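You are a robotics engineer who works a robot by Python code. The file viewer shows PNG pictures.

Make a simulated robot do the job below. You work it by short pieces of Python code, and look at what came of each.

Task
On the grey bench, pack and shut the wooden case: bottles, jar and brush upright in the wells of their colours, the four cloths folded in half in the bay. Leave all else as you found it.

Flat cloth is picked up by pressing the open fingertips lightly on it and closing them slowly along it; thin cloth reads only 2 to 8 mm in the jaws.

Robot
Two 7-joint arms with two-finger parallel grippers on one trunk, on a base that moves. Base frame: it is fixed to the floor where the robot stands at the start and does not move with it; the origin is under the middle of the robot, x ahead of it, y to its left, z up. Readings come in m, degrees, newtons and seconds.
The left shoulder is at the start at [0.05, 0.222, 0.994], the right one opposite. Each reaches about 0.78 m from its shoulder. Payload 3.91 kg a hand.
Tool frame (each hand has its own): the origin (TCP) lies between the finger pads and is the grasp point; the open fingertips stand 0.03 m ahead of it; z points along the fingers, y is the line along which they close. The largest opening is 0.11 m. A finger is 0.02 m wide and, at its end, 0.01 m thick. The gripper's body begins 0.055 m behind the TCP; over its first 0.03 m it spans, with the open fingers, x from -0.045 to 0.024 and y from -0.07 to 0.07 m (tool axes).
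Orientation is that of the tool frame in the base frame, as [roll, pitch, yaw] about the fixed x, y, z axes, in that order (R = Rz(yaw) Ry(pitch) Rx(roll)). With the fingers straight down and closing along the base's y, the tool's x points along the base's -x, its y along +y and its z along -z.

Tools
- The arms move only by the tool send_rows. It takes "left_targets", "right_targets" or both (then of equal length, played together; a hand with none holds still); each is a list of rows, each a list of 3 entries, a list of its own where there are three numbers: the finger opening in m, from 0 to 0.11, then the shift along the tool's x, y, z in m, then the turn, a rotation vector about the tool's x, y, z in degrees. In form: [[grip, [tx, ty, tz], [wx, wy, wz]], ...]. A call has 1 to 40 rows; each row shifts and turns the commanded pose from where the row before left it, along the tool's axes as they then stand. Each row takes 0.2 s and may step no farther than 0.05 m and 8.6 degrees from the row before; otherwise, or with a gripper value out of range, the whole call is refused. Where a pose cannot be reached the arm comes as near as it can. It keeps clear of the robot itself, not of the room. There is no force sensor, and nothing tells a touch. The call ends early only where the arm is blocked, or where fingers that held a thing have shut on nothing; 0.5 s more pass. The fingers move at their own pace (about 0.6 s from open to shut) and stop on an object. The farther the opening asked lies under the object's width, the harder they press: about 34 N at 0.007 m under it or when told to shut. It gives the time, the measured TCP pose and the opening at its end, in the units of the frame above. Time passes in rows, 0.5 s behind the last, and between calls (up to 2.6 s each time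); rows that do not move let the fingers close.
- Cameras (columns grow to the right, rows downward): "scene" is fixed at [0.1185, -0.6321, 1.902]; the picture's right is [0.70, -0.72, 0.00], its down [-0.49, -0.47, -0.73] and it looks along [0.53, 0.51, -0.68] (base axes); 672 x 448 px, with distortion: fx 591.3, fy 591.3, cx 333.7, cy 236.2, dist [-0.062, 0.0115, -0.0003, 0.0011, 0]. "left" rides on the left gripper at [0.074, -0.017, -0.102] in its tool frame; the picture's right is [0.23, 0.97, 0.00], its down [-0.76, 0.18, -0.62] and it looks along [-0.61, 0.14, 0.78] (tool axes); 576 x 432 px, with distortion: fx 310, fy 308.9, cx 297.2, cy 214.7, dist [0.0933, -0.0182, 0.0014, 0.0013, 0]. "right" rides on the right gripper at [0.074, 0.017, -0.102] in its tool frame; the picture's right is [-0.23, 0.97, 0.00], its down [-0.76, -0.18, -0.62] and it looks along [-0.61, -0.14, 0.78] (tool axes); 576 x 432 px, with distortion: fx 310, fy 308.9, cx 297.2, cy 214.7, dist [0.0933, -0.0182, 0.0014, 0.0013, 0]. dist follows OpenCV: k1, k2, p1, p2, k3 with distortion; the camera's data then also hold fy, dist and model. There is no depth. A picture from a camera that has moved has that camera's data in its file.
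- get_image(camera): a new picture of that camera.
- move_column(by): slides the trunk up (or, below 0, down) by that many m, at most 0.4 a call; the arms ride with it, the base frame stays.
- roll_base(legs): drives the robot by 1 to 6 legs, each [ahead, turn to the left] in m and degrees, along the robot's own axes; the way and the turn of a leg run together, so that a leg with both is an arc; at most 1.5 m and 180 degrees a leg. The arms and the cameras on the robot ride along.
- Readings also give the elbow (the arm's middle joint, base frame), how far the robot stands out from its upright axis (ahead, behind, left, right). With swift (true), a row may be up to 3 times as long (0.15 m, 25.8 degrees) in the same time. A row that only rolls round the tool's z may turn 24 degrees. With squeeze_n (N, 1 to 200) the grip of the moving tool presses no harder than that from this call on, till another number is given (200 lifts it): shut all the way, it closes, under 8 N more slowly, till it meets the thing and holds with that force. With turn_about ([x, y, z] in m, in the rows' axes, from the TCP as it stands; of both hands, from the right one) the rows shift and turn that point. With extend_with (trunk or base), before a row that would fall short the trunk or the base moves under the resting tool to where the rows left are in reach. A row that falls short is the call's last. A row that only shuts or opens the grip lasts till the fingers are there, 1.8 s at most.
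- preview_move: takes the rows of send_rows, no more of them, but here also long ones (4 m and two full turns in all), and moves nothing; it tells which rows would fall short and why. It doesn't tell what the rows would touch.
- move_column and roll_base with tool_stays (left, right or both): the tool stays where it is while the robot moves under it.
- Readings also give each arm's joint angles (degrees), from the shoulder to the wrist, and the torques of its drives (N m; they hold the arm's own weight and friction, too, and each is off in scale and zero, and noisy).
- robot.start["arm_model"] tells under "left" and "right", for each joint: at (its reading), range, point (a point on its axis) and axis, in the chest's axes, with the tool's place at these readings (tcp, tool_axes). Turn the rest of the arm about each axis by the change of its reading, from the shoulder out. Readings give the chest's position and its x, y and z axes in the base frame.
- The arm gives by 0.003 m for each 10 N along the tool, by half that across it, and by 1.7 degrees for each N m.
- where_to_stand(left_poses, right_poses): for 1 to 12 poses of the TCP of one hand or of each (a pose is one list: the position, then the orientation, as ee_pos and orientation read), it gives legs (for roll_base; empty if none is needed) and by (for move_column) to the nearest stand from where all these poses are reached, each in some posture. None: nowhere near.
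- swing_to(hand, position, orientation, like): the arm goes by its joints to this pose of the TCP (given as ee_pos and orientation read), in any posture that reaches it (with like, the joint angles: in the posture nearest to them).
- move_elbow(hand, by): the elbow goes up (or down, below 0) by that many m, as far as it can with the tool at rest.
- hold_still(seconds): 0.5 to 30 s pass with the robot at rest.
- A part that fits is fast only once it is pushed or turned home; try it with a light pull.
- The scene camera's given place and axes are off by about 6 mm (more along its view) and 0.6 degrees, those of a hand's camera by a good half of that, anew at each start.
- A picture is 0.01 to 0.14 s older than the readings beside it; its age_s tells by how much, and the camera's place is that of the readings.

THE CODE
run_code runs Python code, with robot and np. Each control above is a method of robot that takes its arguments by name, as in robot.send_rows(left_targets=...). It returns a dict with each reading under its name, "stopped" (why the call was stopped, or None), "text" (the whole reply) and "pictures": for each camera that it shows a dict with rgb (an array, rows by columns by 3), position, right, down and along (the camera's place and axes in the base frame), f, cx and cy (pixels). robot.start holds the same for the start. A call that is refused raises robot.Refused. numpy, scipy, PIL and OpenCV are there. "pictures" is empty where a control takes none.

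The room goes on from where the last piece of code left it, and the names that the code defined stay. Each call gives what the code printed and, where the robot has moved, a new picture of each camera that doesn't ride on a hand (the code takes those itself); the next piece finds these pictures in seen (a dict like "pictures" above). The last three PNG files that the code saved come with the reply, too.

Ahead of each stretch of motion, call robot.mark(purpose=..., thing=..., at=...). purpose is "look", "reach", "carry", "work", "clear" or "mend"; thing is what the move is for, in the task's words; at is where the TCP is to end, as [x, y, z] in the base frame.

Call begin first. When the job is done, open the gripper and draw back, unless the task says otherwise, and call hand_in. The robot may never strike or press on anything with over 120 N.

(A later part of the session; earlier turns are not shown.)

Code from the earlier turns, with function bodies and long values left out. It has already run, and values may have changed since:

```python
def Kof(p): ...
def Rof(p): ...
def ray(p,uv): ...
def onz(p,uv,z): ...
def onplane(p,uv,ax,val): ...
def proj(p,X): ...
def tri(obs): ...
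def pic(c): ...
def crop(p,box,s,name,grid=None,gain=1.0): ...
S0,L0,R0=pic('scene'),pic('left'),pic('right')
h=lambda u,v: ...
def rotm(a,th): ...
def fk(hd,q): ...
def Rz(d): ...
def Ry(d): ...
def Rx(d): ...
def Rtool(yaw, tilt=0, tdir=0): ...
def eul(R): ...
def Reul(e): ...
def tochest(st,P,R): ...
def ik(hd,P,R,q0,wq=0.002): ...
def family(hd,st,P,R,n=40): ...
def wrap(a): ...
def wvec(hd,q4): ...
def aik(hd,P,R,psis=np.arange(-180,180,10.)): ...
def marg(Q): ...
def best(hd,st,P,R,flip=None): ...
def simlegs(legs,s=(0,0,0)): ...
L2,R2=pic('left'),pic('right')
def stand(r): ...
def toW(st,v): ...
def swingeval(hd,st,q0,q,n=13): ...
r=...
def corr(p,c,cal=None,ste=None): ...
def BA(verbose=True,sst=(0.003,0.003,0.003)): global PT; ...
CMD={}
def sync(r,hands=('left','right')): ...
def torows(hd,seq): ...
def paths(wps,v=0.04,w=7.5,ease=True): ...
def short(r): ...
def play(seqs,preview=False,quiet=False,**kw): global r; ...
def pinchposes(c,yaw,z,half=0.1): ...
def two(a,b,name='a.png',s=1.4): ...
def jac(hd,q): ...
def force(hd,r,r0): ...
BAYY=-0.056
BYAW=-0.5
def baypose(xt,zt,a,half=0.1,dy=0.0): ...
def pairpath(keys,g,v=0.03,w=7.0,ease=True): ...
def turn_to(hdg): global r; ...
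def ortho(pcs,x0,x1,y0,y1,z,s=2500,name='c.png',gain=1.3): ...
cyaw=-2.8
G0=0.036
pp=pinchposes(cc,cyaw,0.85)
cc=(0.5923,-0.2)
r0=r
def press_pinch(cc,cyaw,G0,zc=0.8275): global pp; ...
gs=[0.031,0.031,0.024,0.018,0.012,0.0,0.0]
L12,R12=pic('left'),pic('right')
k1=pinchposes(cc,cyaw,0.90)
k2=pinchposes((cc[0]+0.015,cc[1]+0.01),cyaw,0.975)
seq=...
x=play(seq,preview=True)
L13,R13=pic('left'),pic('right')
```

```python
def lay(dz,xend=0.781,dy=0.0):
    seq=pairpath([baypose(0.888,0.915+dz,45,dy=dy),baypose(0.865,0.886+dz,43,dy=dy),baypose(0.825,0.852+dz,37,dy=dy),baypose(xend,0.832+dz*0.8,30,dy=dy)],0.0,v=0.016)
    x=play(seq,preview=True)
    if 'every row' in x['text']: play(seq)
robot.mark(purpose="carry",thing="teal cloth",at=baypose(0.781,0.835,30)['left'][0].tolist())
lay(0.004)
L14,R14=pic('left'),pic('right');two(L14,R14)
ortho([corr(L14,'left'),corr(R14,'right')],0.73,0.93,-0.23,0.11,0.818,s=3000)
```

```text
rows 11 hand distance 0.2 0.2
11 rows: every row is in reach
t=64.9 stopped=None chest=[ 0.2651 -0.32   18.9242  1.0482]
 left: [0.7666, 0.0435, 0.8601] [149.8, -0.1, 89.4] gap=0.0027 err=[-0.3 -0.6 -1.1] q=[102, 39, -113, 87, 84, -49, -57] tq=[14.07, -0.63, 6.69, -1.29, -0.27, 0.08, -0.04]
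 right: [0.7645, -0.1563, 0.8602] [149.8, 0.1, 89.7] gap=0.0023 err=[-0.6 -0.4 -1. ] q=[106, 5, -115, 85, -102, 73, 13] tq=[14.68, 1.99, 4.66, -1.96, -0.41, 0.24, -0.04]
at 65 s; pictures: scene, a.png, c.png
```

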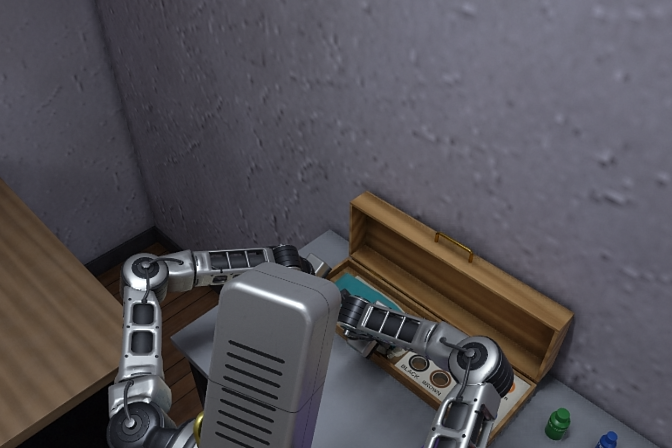

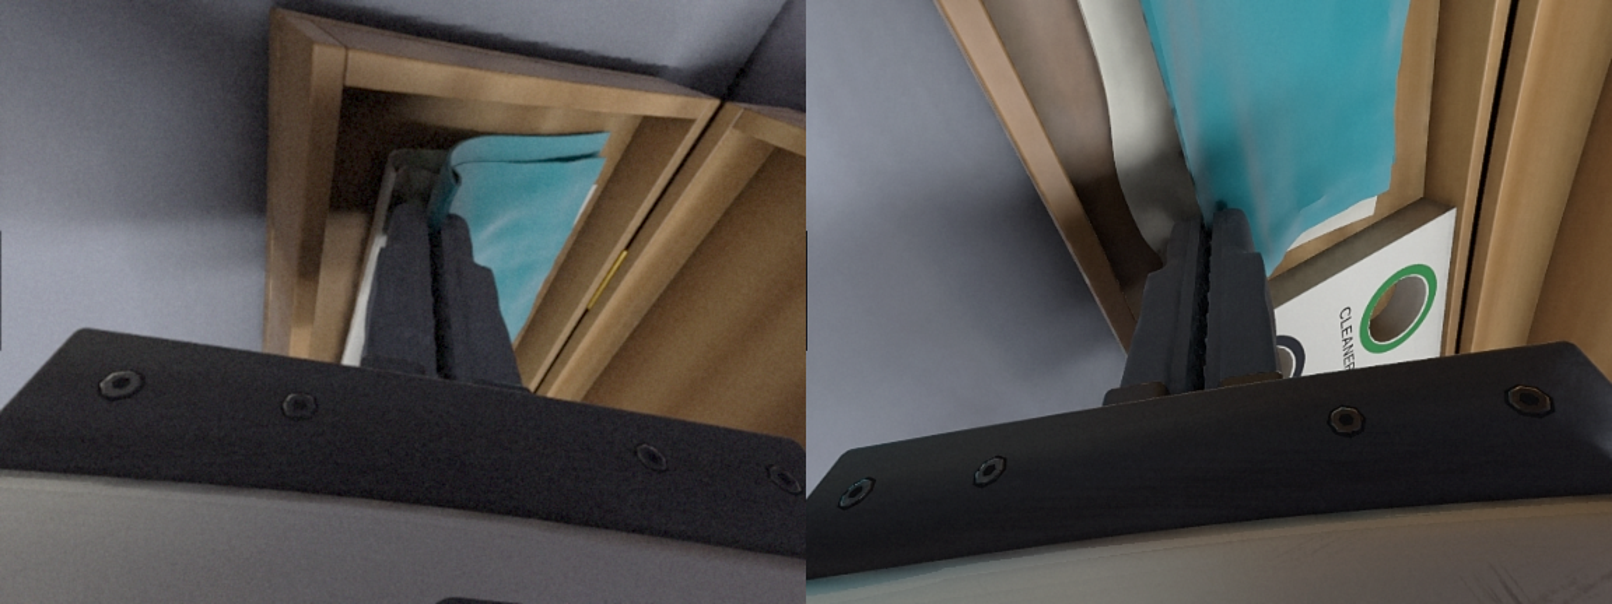

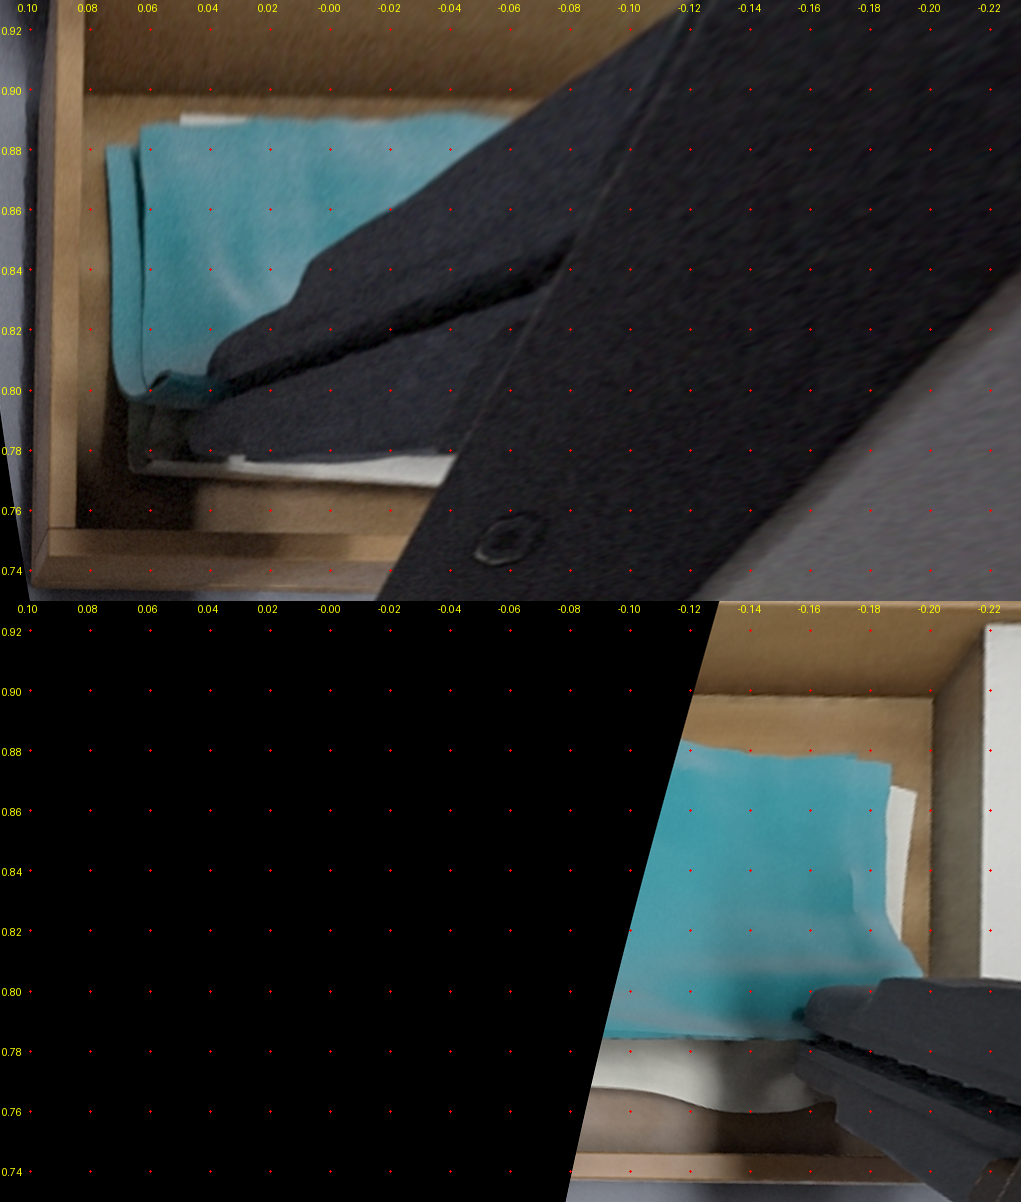

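```python
def rotpair(k,dh,c=None):
    c=np.array([stand(r)[0],stand(r)[1],0]) if c is None else c
    return {hd:(c+Rz(dh)@(k[hd][0]-c),Rz(dh)@k[hd][1]) for hd in k}
def release(dz,nxt,G,xend=0.781):
    k0={hd:CMD[hd][:2] for hd in CMD}
    hold={hd:[(k0[hd][0],k0[hd][1],0.022)] for hd in k0}
    for hd in k0: CMD[hd]=CMD[hd][:2]+(0.022,)
    rest=pairpath([baypose(xend-0.007,0.846+dz,30),baypose(0.745,0.895+dz,22)]+nxt,[0.026,G]+[G]*len(nxt),v=[0.012,0.03]+[0.042]*len(nxt))
    seq={hd:hold[hd]*2+rest[hd] for hd in k0}
    x=play(seq,preview=True)
    if 'every row' in x['text']: play(seq);return True
cc=(0.589,-0.478);cyaw=-2.0;HD=-14
nxt=rotpair(pinchposes(cc,cyaw,0.90),stand(r)[2]-HD)
print({hd:nxt[hd][0] for hd in nxt})
robot.mark(purpose="clear",thing="teal cloth",at=nxt['left'][0].tolist())
if release(0.004,[nxt],G0):
    S15=pic('scene');crop(S15,(280,220,480,400),5,'b.png')
    robot.mark(purpose="reach",thing="purple cloth",at=pinchposes(cc,cyaw,0.90)['left'][0].tolist())
    turn_to(HD)
    L15,R15=pic('left'),pic('right');two(L15,R15)
    ortho([corr(L15,'left'),corr(R15,'right')],0.44,0.75,-0.66,-0.30,0.805,s=2000)
```

```text
{'left': array([ 0.5715, -0.1908,  0.9   ]), 'right': array([ 0.6742, -0.3624,  0.9   ])}
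rows 15 hand distance 0.1933 0.2
17 rows: every row is in reach
t=69.0 stopped=None chest=[ 0.265  -0.3199 18.9296  1.048 ]
 left: [0.5706, -0.1907, 0.8984] [-180.0, 0.1, 121.0] gap=0.0367 err=[-0.9  0.1 -1.6] q=[117, 18, -109, 116, 110, -71, 12] tq=[9.91, 0.77, 5.64, -1.17, -0.06, -0.09, -0.08]
 right: [0.6735, -0.3629, 0.8988] [179.9, -0.1, 120.9] gap=0.0359 err=[-0.7 -0.5 -1.2] q=[110, 49, -105, 120, -78, 84, -33] tq=[10.98, -1.74, 5.04, -0.96, -0.02, 0.0, 0.04]
t=71.1 stopped=None chest=[  0.265   -0.3199 -13.8681   1.048 ]
 left: [0.5919, -0.377, 0.8985] [180.0, 0.1, 88.1] gap=0.0367 err=[0. 0. 0.] q=[117, 18, -109, 116, 110, -71, 11] tq=[10.72, 0.92, 5.82, -1.21, -0.01, -0.06, 0.0]
 right: [0.5856, -0.5773, 0.8991] [179.9, 0.0, 88.0] gap=0.0359 err=[0. 0. 0.] q=[110, 49, -105, 120, -78, 84, -33] tq=[10.84, -1.53, 5.11, -1.12, 0.01, -0.01, 0.03]
at 71 s; pictures: scene, b.png, a.png, c.png
```

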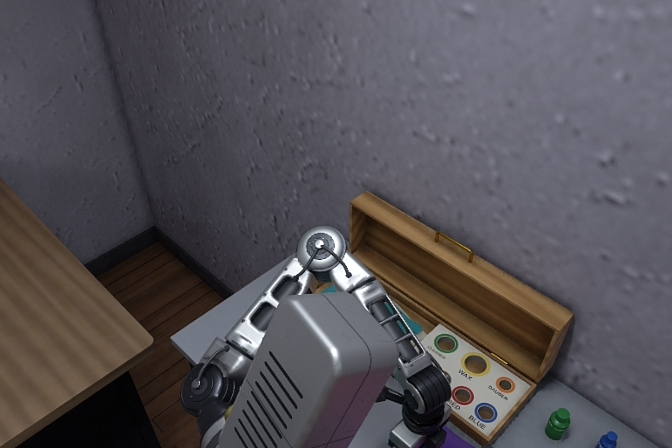

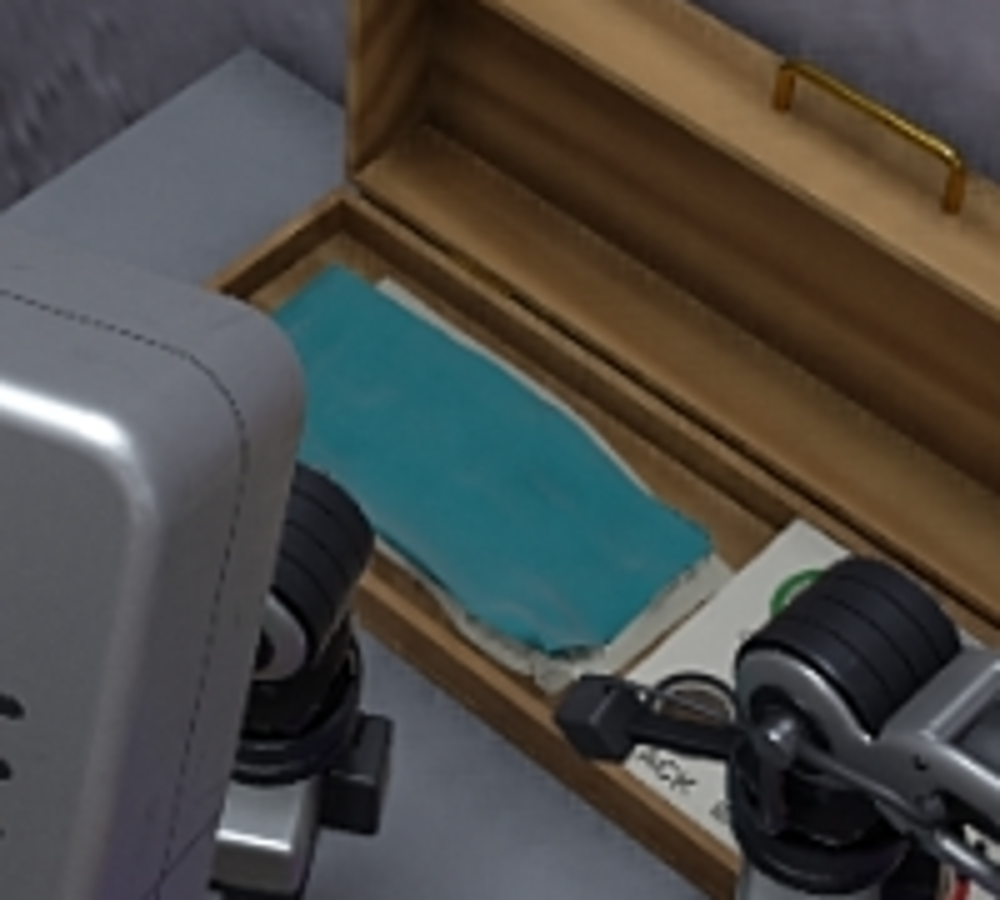

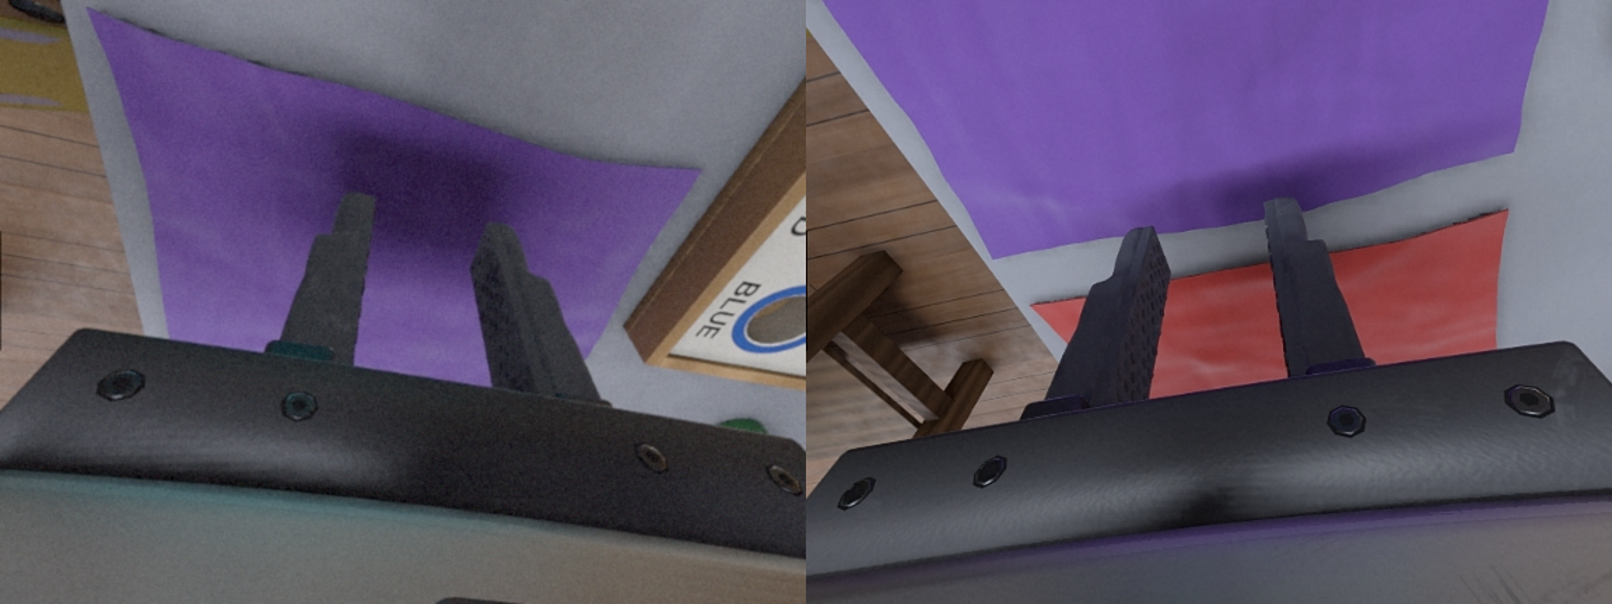

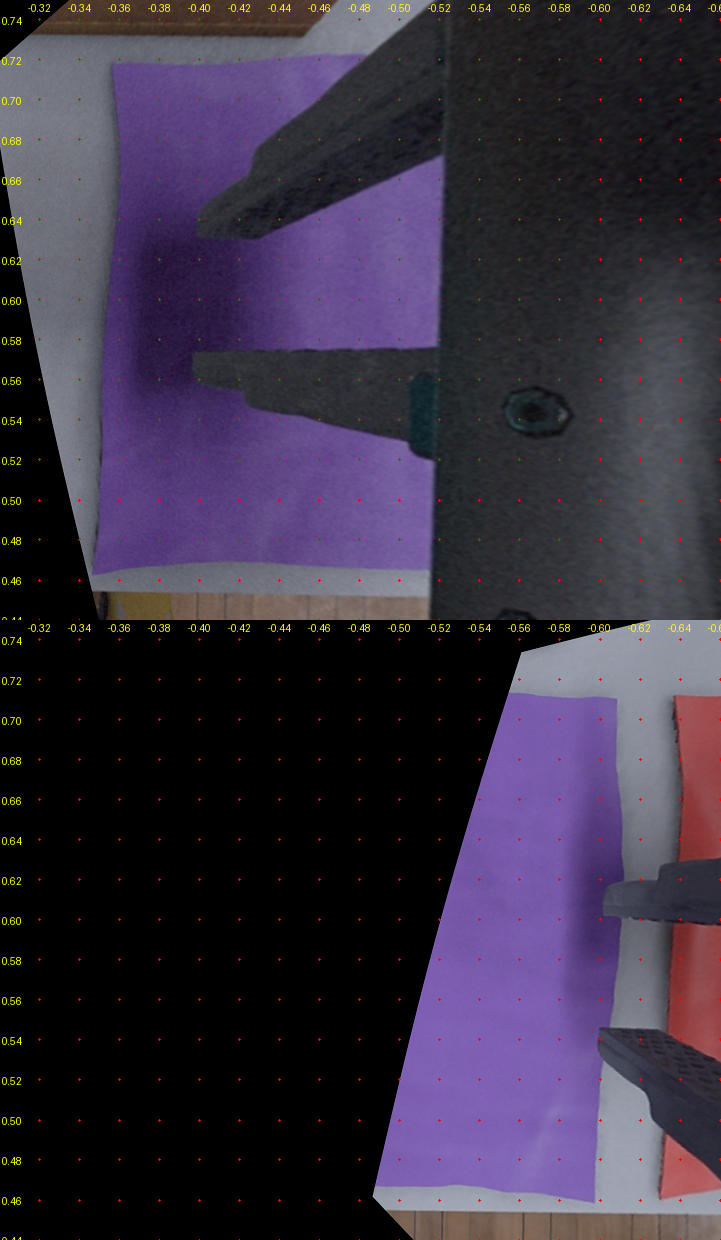

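```python
def down_pinch(cc,cyaw,G0,name):
    global pp
    pp=pinchposes(cc,cyaw,0.8275)
    robot.mark(purpose="reach",thing=name,at=pinchposes(cc,cyaw,0.8315)['left'][0].tolist())
    s=pairpath([pinchposes(cc,cyaw,0.84)],G0,v=0.03,ease=False)
    b=pinchposes(cc,cyaw,0.8315)
    gs=[G0,G0,0.030,0.024,0.018,0.012,0.0,0.0]
    play({hd:s[hd]+[(b[hd][0],b[hd][1],G0)]+[(pp[hd][0],pp[hd][1],g) for g in gs] for hd in pp})
cc=(0.5898,-0.481);cyaw=-1.7
down_pinch(cc,cyaw,G0,"purple cloth")
L16,R16=pic('left'),pic('right');two(L16,R16)
ortho([corr(L16,'left'),corr(R16,'right')],0.44,0.75,-0.66,-0.30,0.805,s=2000)
```

```text
rows 2 hand distance 0.2 0.2002
t=79.0 stopped=None chest=[  0.2642  -0.3196 -13.8862   1.048 ]
 left: [0.5923, -0.3817, 0.8313] [-180.0, 0.1, 88.3] gap=0.0027 err=[-0.5 -0.7  3.8] q=[110, 15, -115, 115, 101, -64, 15] tq=[8.46, 0.11, 3.05, -0.47, -0.26, -0.17, -0.03]
 right: [0.5874, -0.5811, 0.8315] [179.7, -0.1, 88.6] gap=0.0039 err=[ 0.6 -0.1  4. ] q=[102, 48, -110, 120, -88, 77, -33] tq=[8.33, -0.83, 2.51, 0.06, -0.02, 0.03, 0.04]
at 79 s; pictures: scene, a.png, c.png
```

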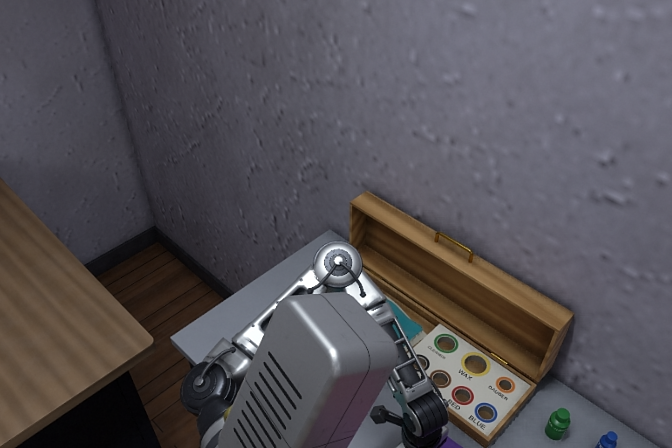

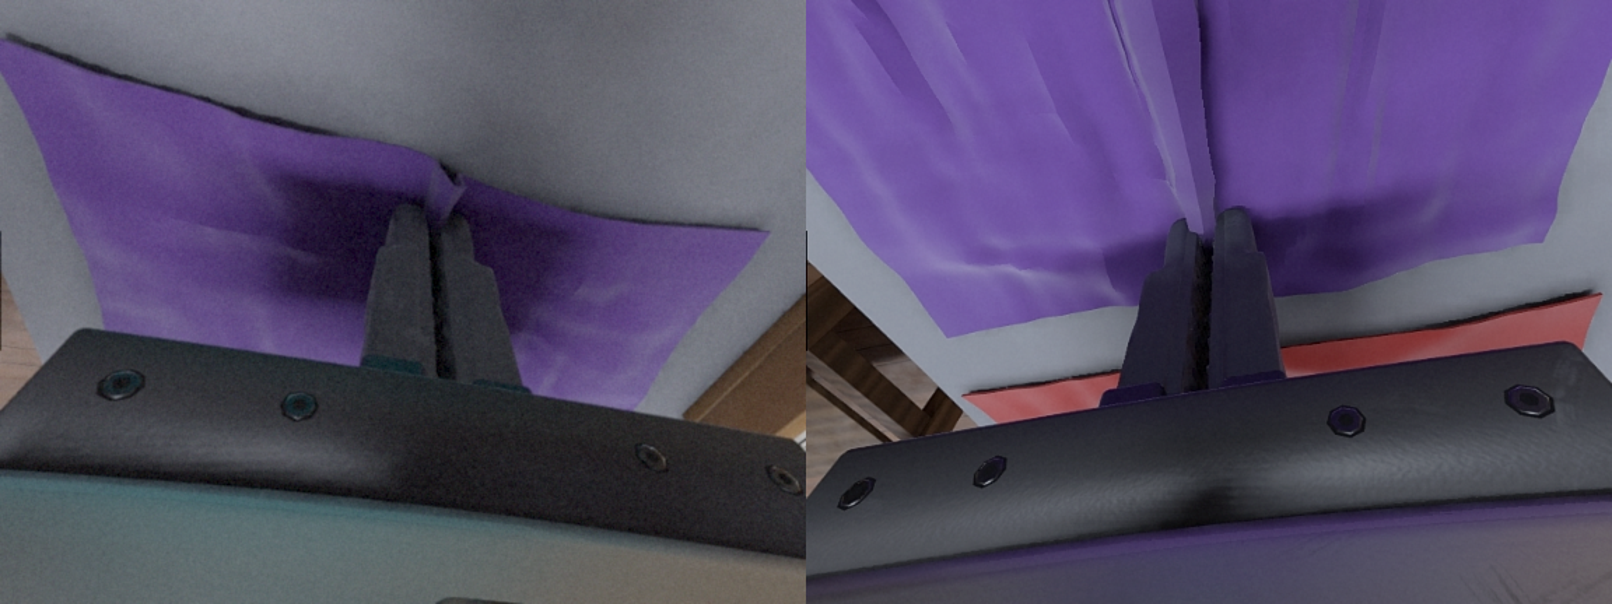

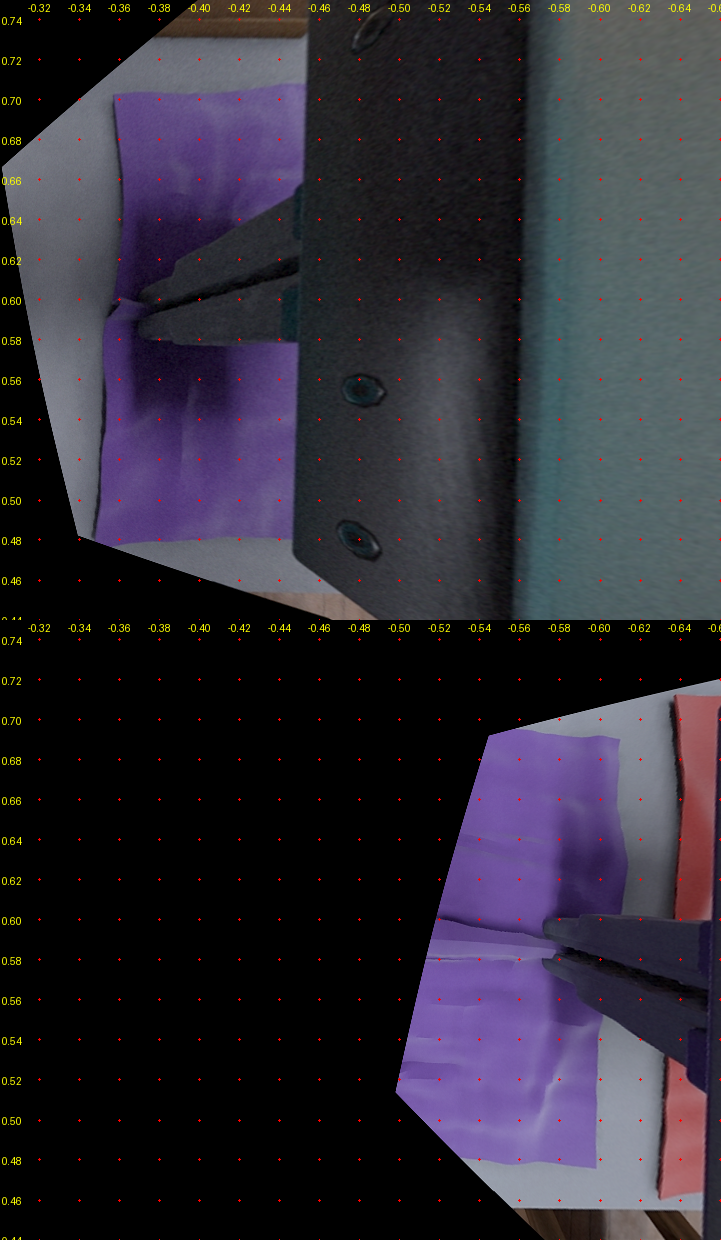

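```python
def pair(xt,yt,zt,yaw,a,half=0.1):
    R=Rz(yaw)@Rtool(90,a);return {hd:(np.array([xt,yt,zt])+Rz(yaw)@np.array([0,s*half,0])-0.03*R[:,2],R) for hd,s in (('left',1),('right',-1))}
def curpair():
    m=(CMD['left'][0]+CMD['right'][0])/2;d=CMD['left'][0]-CMD['right'][0];return m,np.degrees(np.arctan2(-d[0],d[1]))
def to_bay(dz):
    m,yw=curpair();keys=[]
    for f in (0.25,0.5,0.75):
        keys.append(pair(m[0]+(0.80-m[0])*f,m[1]+(BAYY-m[1])*(1-(1-f)**1.3),0.955+dz*0.7+0.004*f,yw+(BYAW-yw)*f,28*f))
    keys+=[baypose(0.80,0.96+dz*0.7,28),baypose(0.902,0.936+dz,45)]
    seq=pairpath(keys,0.0,v=[0.036]*4+[0.027])
    x=play(seq,preview=True)
    if 'every row' in x['text']: play(seq);return True
robot.mark(purpose="carry",thing="purple cloth (folds in half as it is lifted)",at=baypose(0.9,0.945,45)['left'][0].tolist())
seq=pairpath([pinchposes(cc,cyaw,0.90),pinchposes((cc[0]+0.01,cc[1]),cyaw,0.982)],0.0,v=[0.026,0.03])
x=play(seq,preview=True)
if 'every row' in x['text']:
    play(seq)
    L17,R17=pic('left'),pic('right');two(L17,R17,'b.png')
    if not r['stopped'] and min(r['left_finger_gap'],r['right_finger_gap'])>0.001:
        turn_to(19)
        to_bay(0.008)
        L18,R18=pic('left'),pic('right');two(L18,R18)
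```

```text
rows 7 hand distance 0.2 0.2
7 rows: every row is in reach
t=81.0 stopped=None chest=[  0.265   -0.3199 -13.8862   1.0473]
 left: [0.6025, -0.3817, 0.9823] [-179.9, 0.0, 88.3] gap=0.0023 err=[-0.3 -0.7  0.3] q=[124, 20, -101, 108, 121, -82, 5] tq=[9.97, 0.56, 5.14, -1.88, -0.05, -0.31, 0.03]
 right: [0.5963, -0.5812, 0.9823] [-179.9, -0.3, 88.5] gap=0.0027 err=[-0.5 -0.2  0.3] q=[117, 47, -98, 112, -68, 94, -38] tq=[11.44, -1.9, 4.93, -1.67, -0.15, 0.08, 0.0]
t=83.8 stopped=None chest=[ 0.265  -0.32   18.8209  1.0473]
 left: [0.5821, -0.1898, 0.9819] [-179.9, 0.0, 121.0] gap=0.0023 err=[0. 0. 0.] q=[124, 20, -101, 108, 121, -82, 5] tq=[10.6, 0.32, 5.44, -2.22, 0.01, -0.4, 0.05]
 right: [0.6853, -0.3609, 0.9817] [-179.9, -0.3, 121.2] gap=0.0027 err=[0. 0. 0.] q=[117, 47, -98, 112, -68, 94, -38] tq=[11.93, -1.1, 5.03, -1.15, -0.16, 0.02, -0.02]
rows 14 hand distance 0.1999 0.2003
14 rows: every row is in reach
t=87.2 stopped=None chest=[ 0.265  -0.3199 18.8444  1.0476]
 left: [0.8811, 0.044, 0.9652] [135.3, 0.0, 89.2] gap=0.0023 err=[-0.6 -0.2 -0. ] q=[101, 25, -101, 60, 88, -47, -71] tq=[16.14, -0.1, 5.73, -0.53, -0.37, 0.54, 0.03]
 right: [0.8805, -0.1553, 0.9658] [135.1, 0.0, 89.4] gap=0.0027 err=[0.6 0.5 0.6] q=[110, 4, -114, 66, -108, 72, -3] tq=[16.46, 1.38, 4.29, -2.23, -0.72, -0.02, 0.0]
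at 87 s; pictures: scene, b.png, a.png
```

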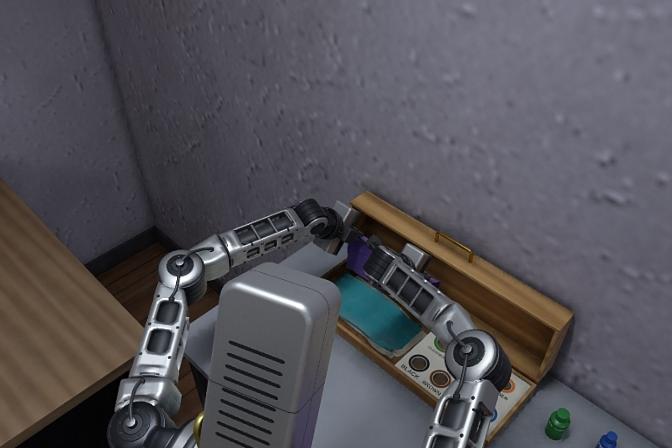

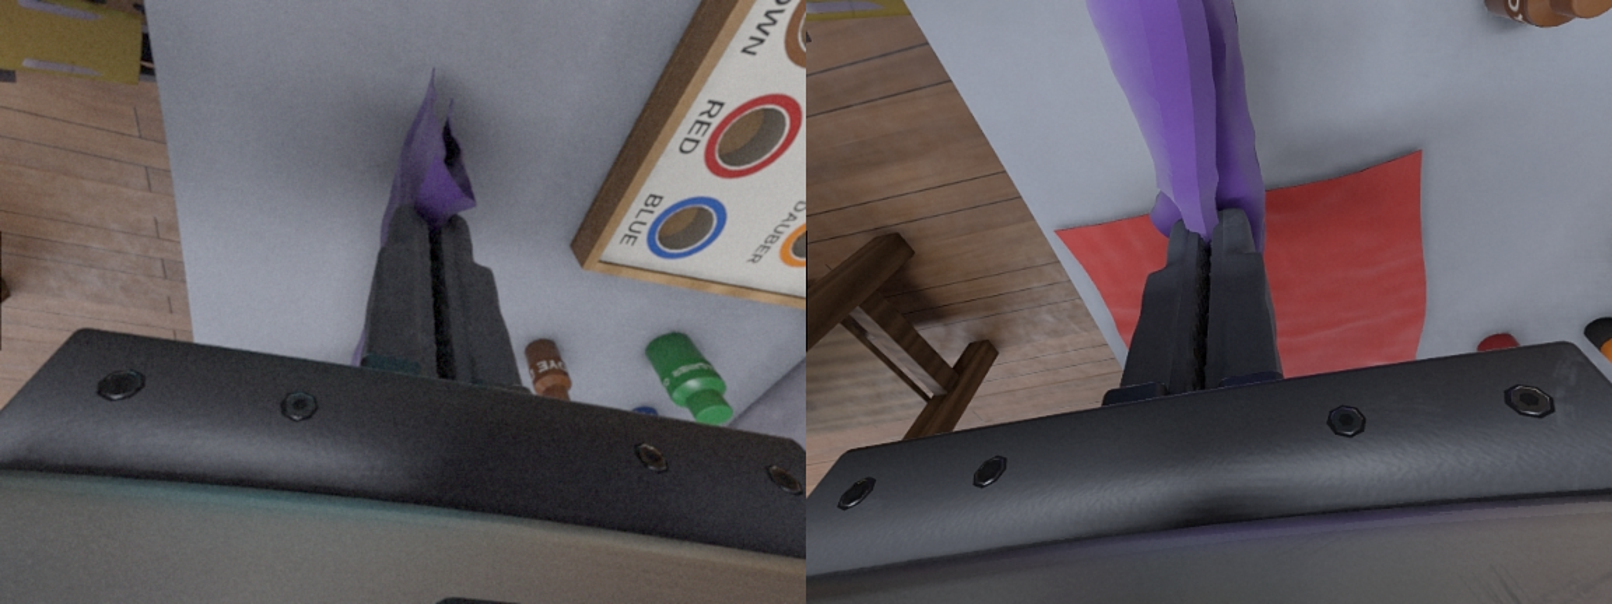

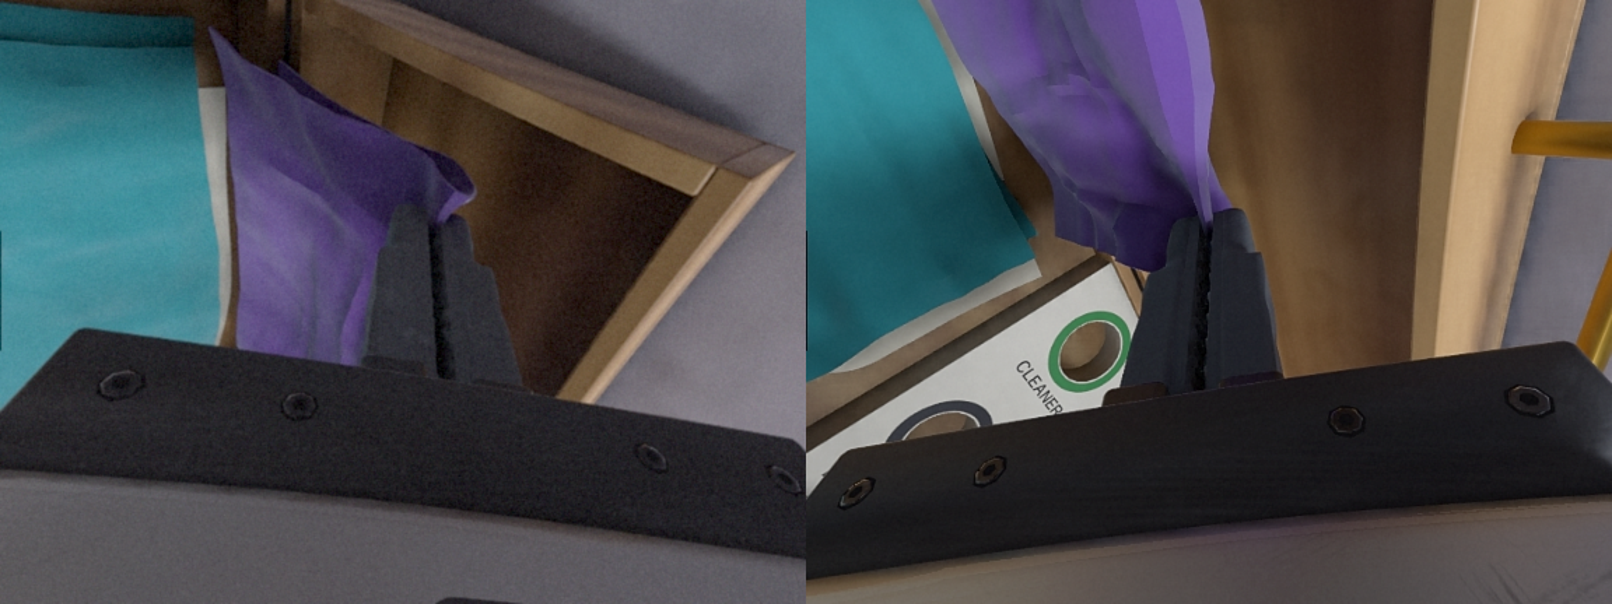

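```python
robot.mark(purpose="carry",thing="purple cloth",at=baypose(0.781,0.839,30)['left'][0].tolist())
lay(0.009)
L19,R19=pic('left'),pic('right');two(L19,R19)
ortho([corr(L19,'left'),corr(R19,'right')],0.73,0.93,-0.23,0.11,0.822,s=3000)
ortho([corr(R17,'right'),corr(R2,'right'),corr(R0,'right')],0.44,0.76,-0.95,-0.58,0.805,s=1600,name='b.png')
```

```text
rows 11 hand distance 0.2 0.2
11 rows: every row is in reach
t=90.2 stopped=None chest=[ 0.2651 -0.3199 18.8444  1.0468]
 left: [0.7667, 0.0443, 0.8652] [149.9, 0.0, 89.5] gap=0.0023 err=[-0.2  0.2  0. ] q=[102, 40, -111, 87, 84, -50, -58] tq=[13.59, -0.89, 6.65, -0.77, -0.38, 0.15, -0.02]
 right: [0.765, -0.1557, 0.8656] [149.8, 0.0, 89.7] gap=0.0027 err=[-0.1  0.2  0.4] q=[106, 5, -114, 85, -103, 74, 12] tq=[15.49, 0.99, 4.56, -1.55, -0.35, 0.22, -0.06]
at 90 s; pictures: scene, a.png, c.png, b.png
```

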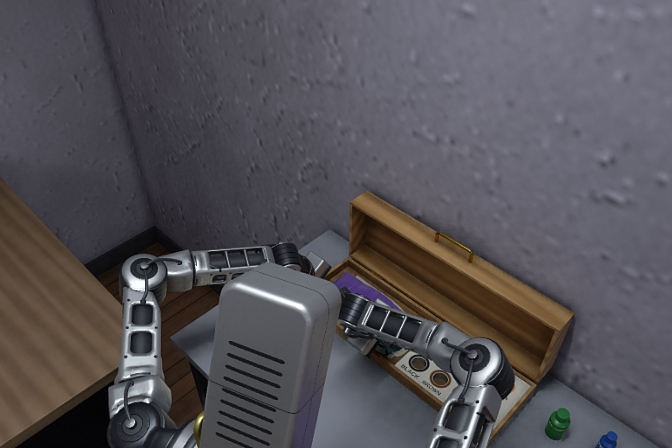

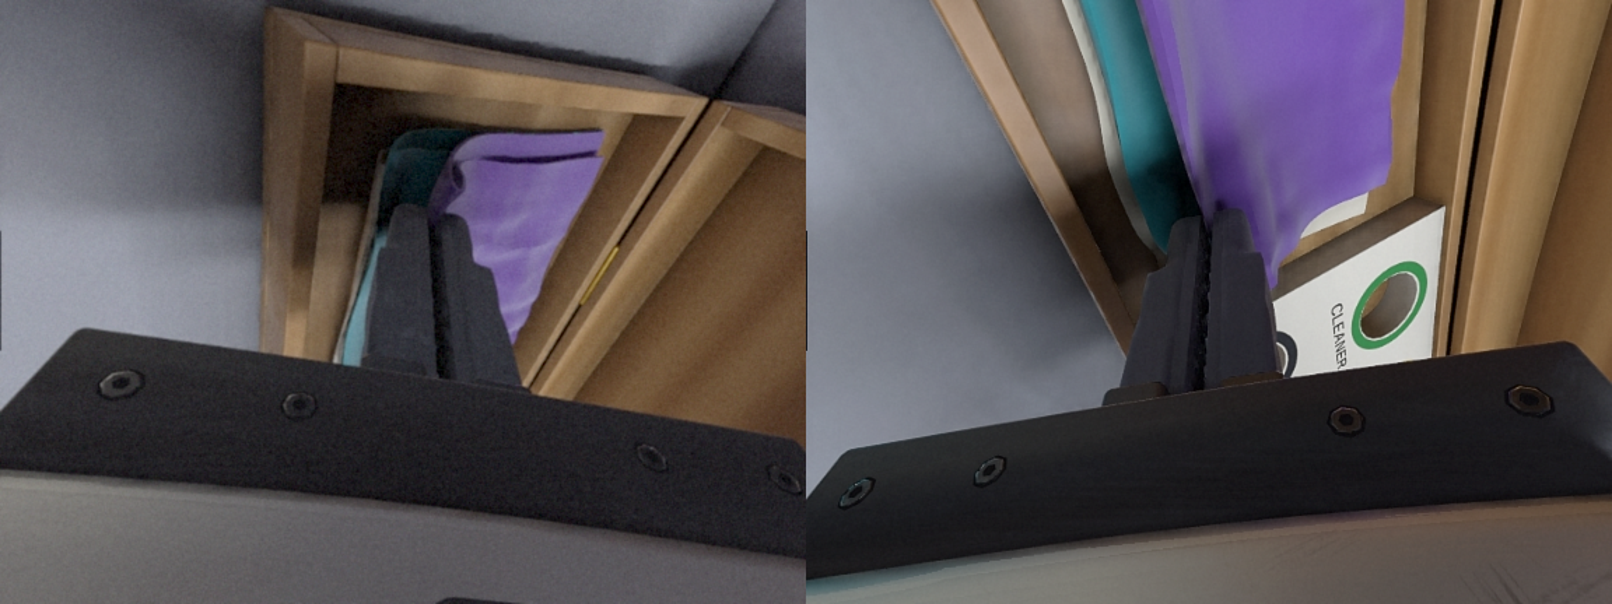

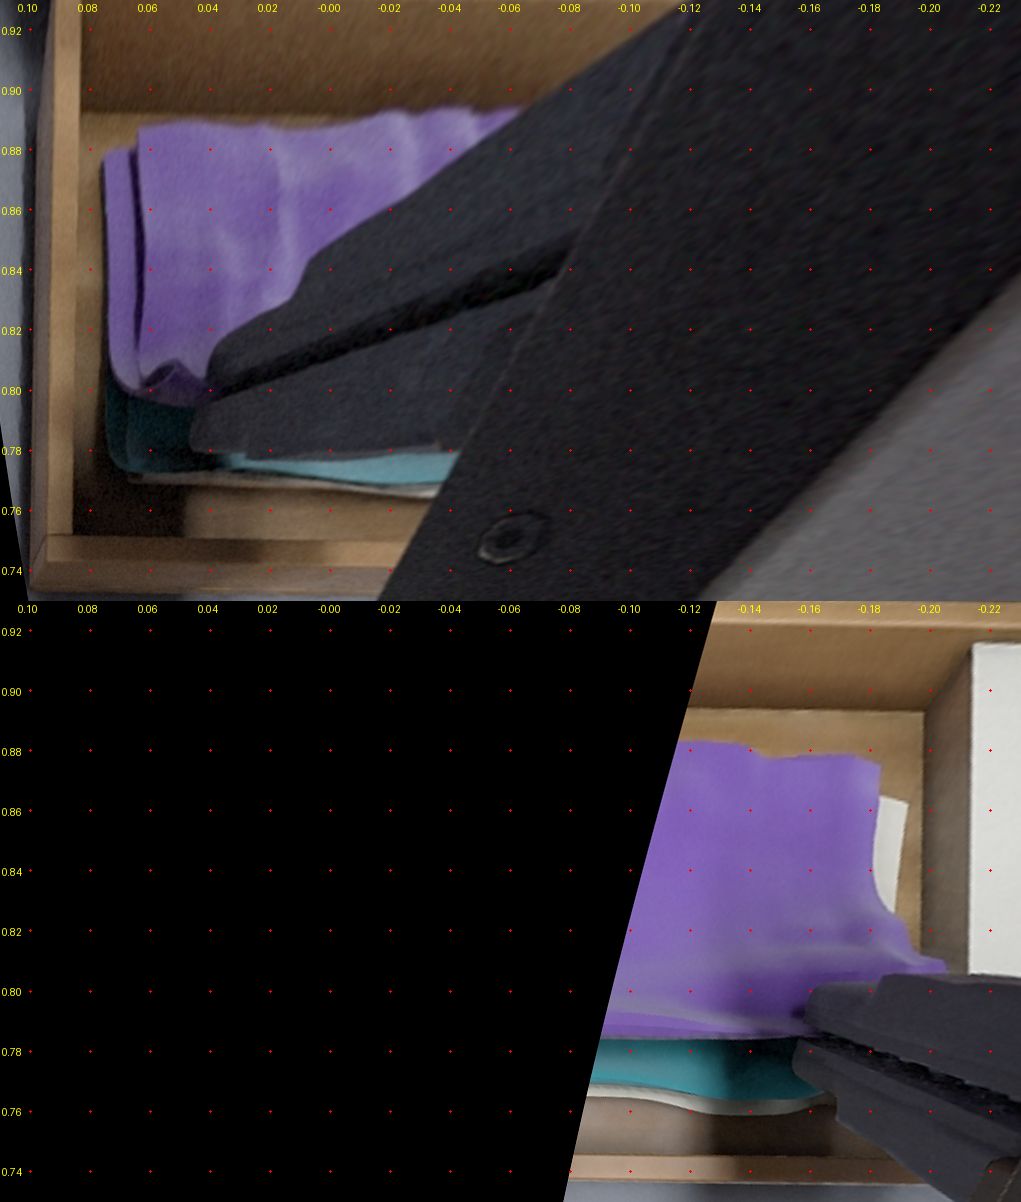

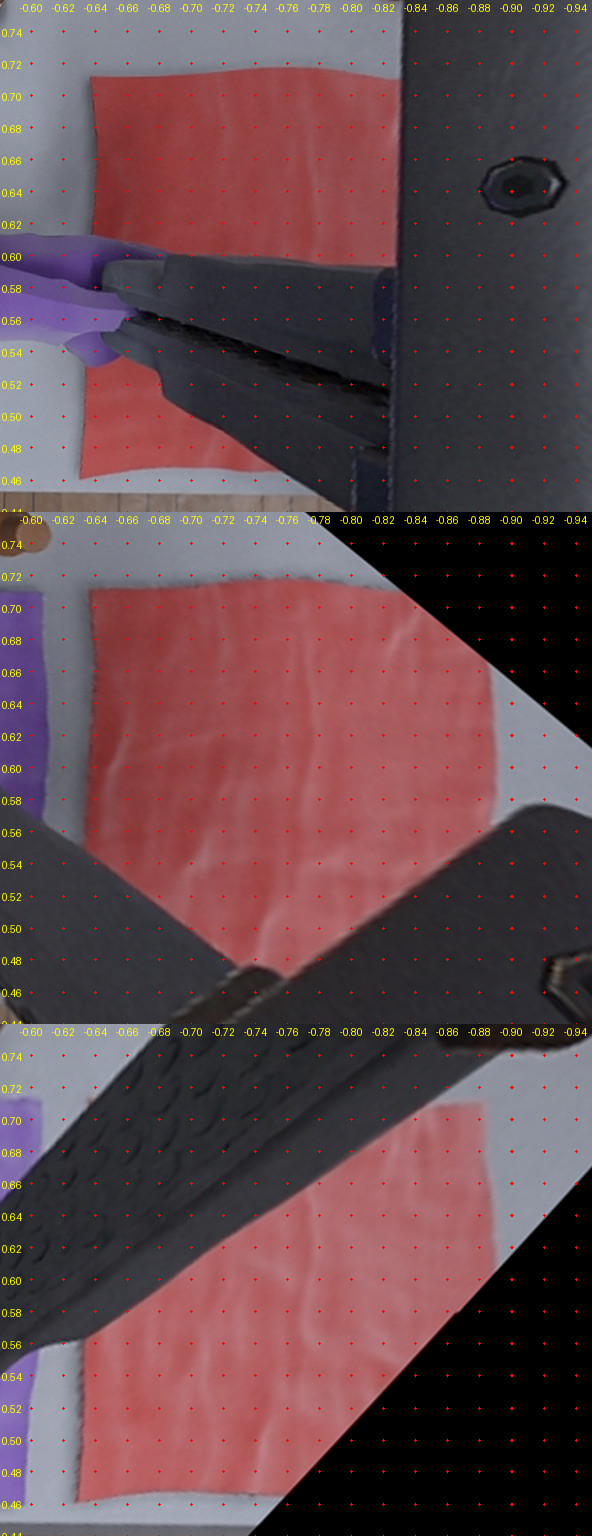

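```python
cc=(0.587,-0.762);cyaw=-0.8;HD=-42
c0=np.array([0.265,-0.32,0])
tc=c0+Rz(HD)@np.array([0.39,-0.03,0])
nxt=rotpair(pinchposes(tc,-9,0.93),stand(r)[2]-HD)
print({hd:nxt[hd][0] for hd in nxt})
robot.mark(purpose="clear",thing="purple cloth",at=nxt['left'][0].tolist())
if release(0.009,[nxt],G0):
    S20=pic('scene');crop(S20,(280,220,480,400),5,'b.png')
    robot.mark(purpose="reach",thing="red cloth",at=pinchposes(cc,cyaw,0.90)['left'][0].tolist())
    turn_to(HD)
    L20,R20=pic('left'),pic('right')
    seq=pairpath([pinchposes(cc,cyaw,0.90)],G0,v=0.042)
    x=play(seq,preview=True)
    if 'every row' in x['text']: play(seq)
    L21,R21=pic('left'),pic('right');two(L21,R21)
    ortho([corr(L21,'left'),corr(R21,'right')],0.44,0.75,-0.94,-0.58,0.805,s=2000)
```

```text
{'left': array([ 0.5653, -0.1607,  0.93  ]), 'right': array([ 0.7226, -0.2842,  0.93  ])}
rows 13 hand distance 0.1876 0.2001
15 rows: every row is in reach
t=93.8 stopped=None chest=[ 0.265  -0.3199 18.8444  1.0474]
 left: [0.5643, -0.1606, 0.9302] [180.0, -0.1, 141.8] gap=0.0359 err=[-1.   0.1  0.2] q=[120, 25, -106, 117, 113, -76, 28] tq=[9.73, -0.43, 5.91, -2.09, 0.1, -0.1, -0.07]
 right: [0.7221, -0.2846, 0.9302] [-180.0, -0.3, 141.8] gap=0.0359 err=[-0.5 -0.4  0.2] q=[108, 32, -100, 98, -75, 88, -59] tq=[14.4, -0.71, 5.74, -0.98, 0.03, 0.02, 0.04]
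t=97.0 stopped=None chest=[  0.2651  -0.3198 -42.1303   1.0474]
 left: [0.5497, -0.5049, 0.93] [-179.9, -0.1, 80.7] gap=0.0359 err=[0. 0. 0.] q=[120, 25, -106, 117, 114, -76, 28] tq=[10.0, 0.35, 5.66, -1.42, -0.01, -0.1, 0.0]
 right: [0.5186, -0.7024, 0.9308] [-180.0, -0.1, 80.7] gap=0.0359 err=[0. 0. 0.] q=[108, 32, -100, 98, -75, 88, -59] tq=[13.51, -0.7, 5.42, -1.04, 0.05, 0.0, 0.03]
rows 6 hand distance 0.1995 0.2
6 rows: every row is in reach
t=98.6 stopped=None chest=[  0.2649  -0.32   -42.1427   1.0483]
 left: [0.5879, -0.6619, 0.9] [179.9, -0.1, 89.2] gap=0.0359 err=[-0.5  0.1  0. ] q=[108, 2, -109, 73, 113, -79, 17] tq=[13.76, 1.6, 5.61, -1.41, -0.08, -0.09, 0.05]
 right: [0.5852, -0.8616, 0.8993] [-180.0, -0.3, 89.0] gap=0.0359 err=[-0.4  0.4 -0.7] q=[98, 19, -100, 46, -79, 90, -104] tq=[18.46, 0.29, 3.78, -0.42, -0.1, -0.16, 0.01]
at 99 s; pictures: scene, b.png, a.png, c.png
```

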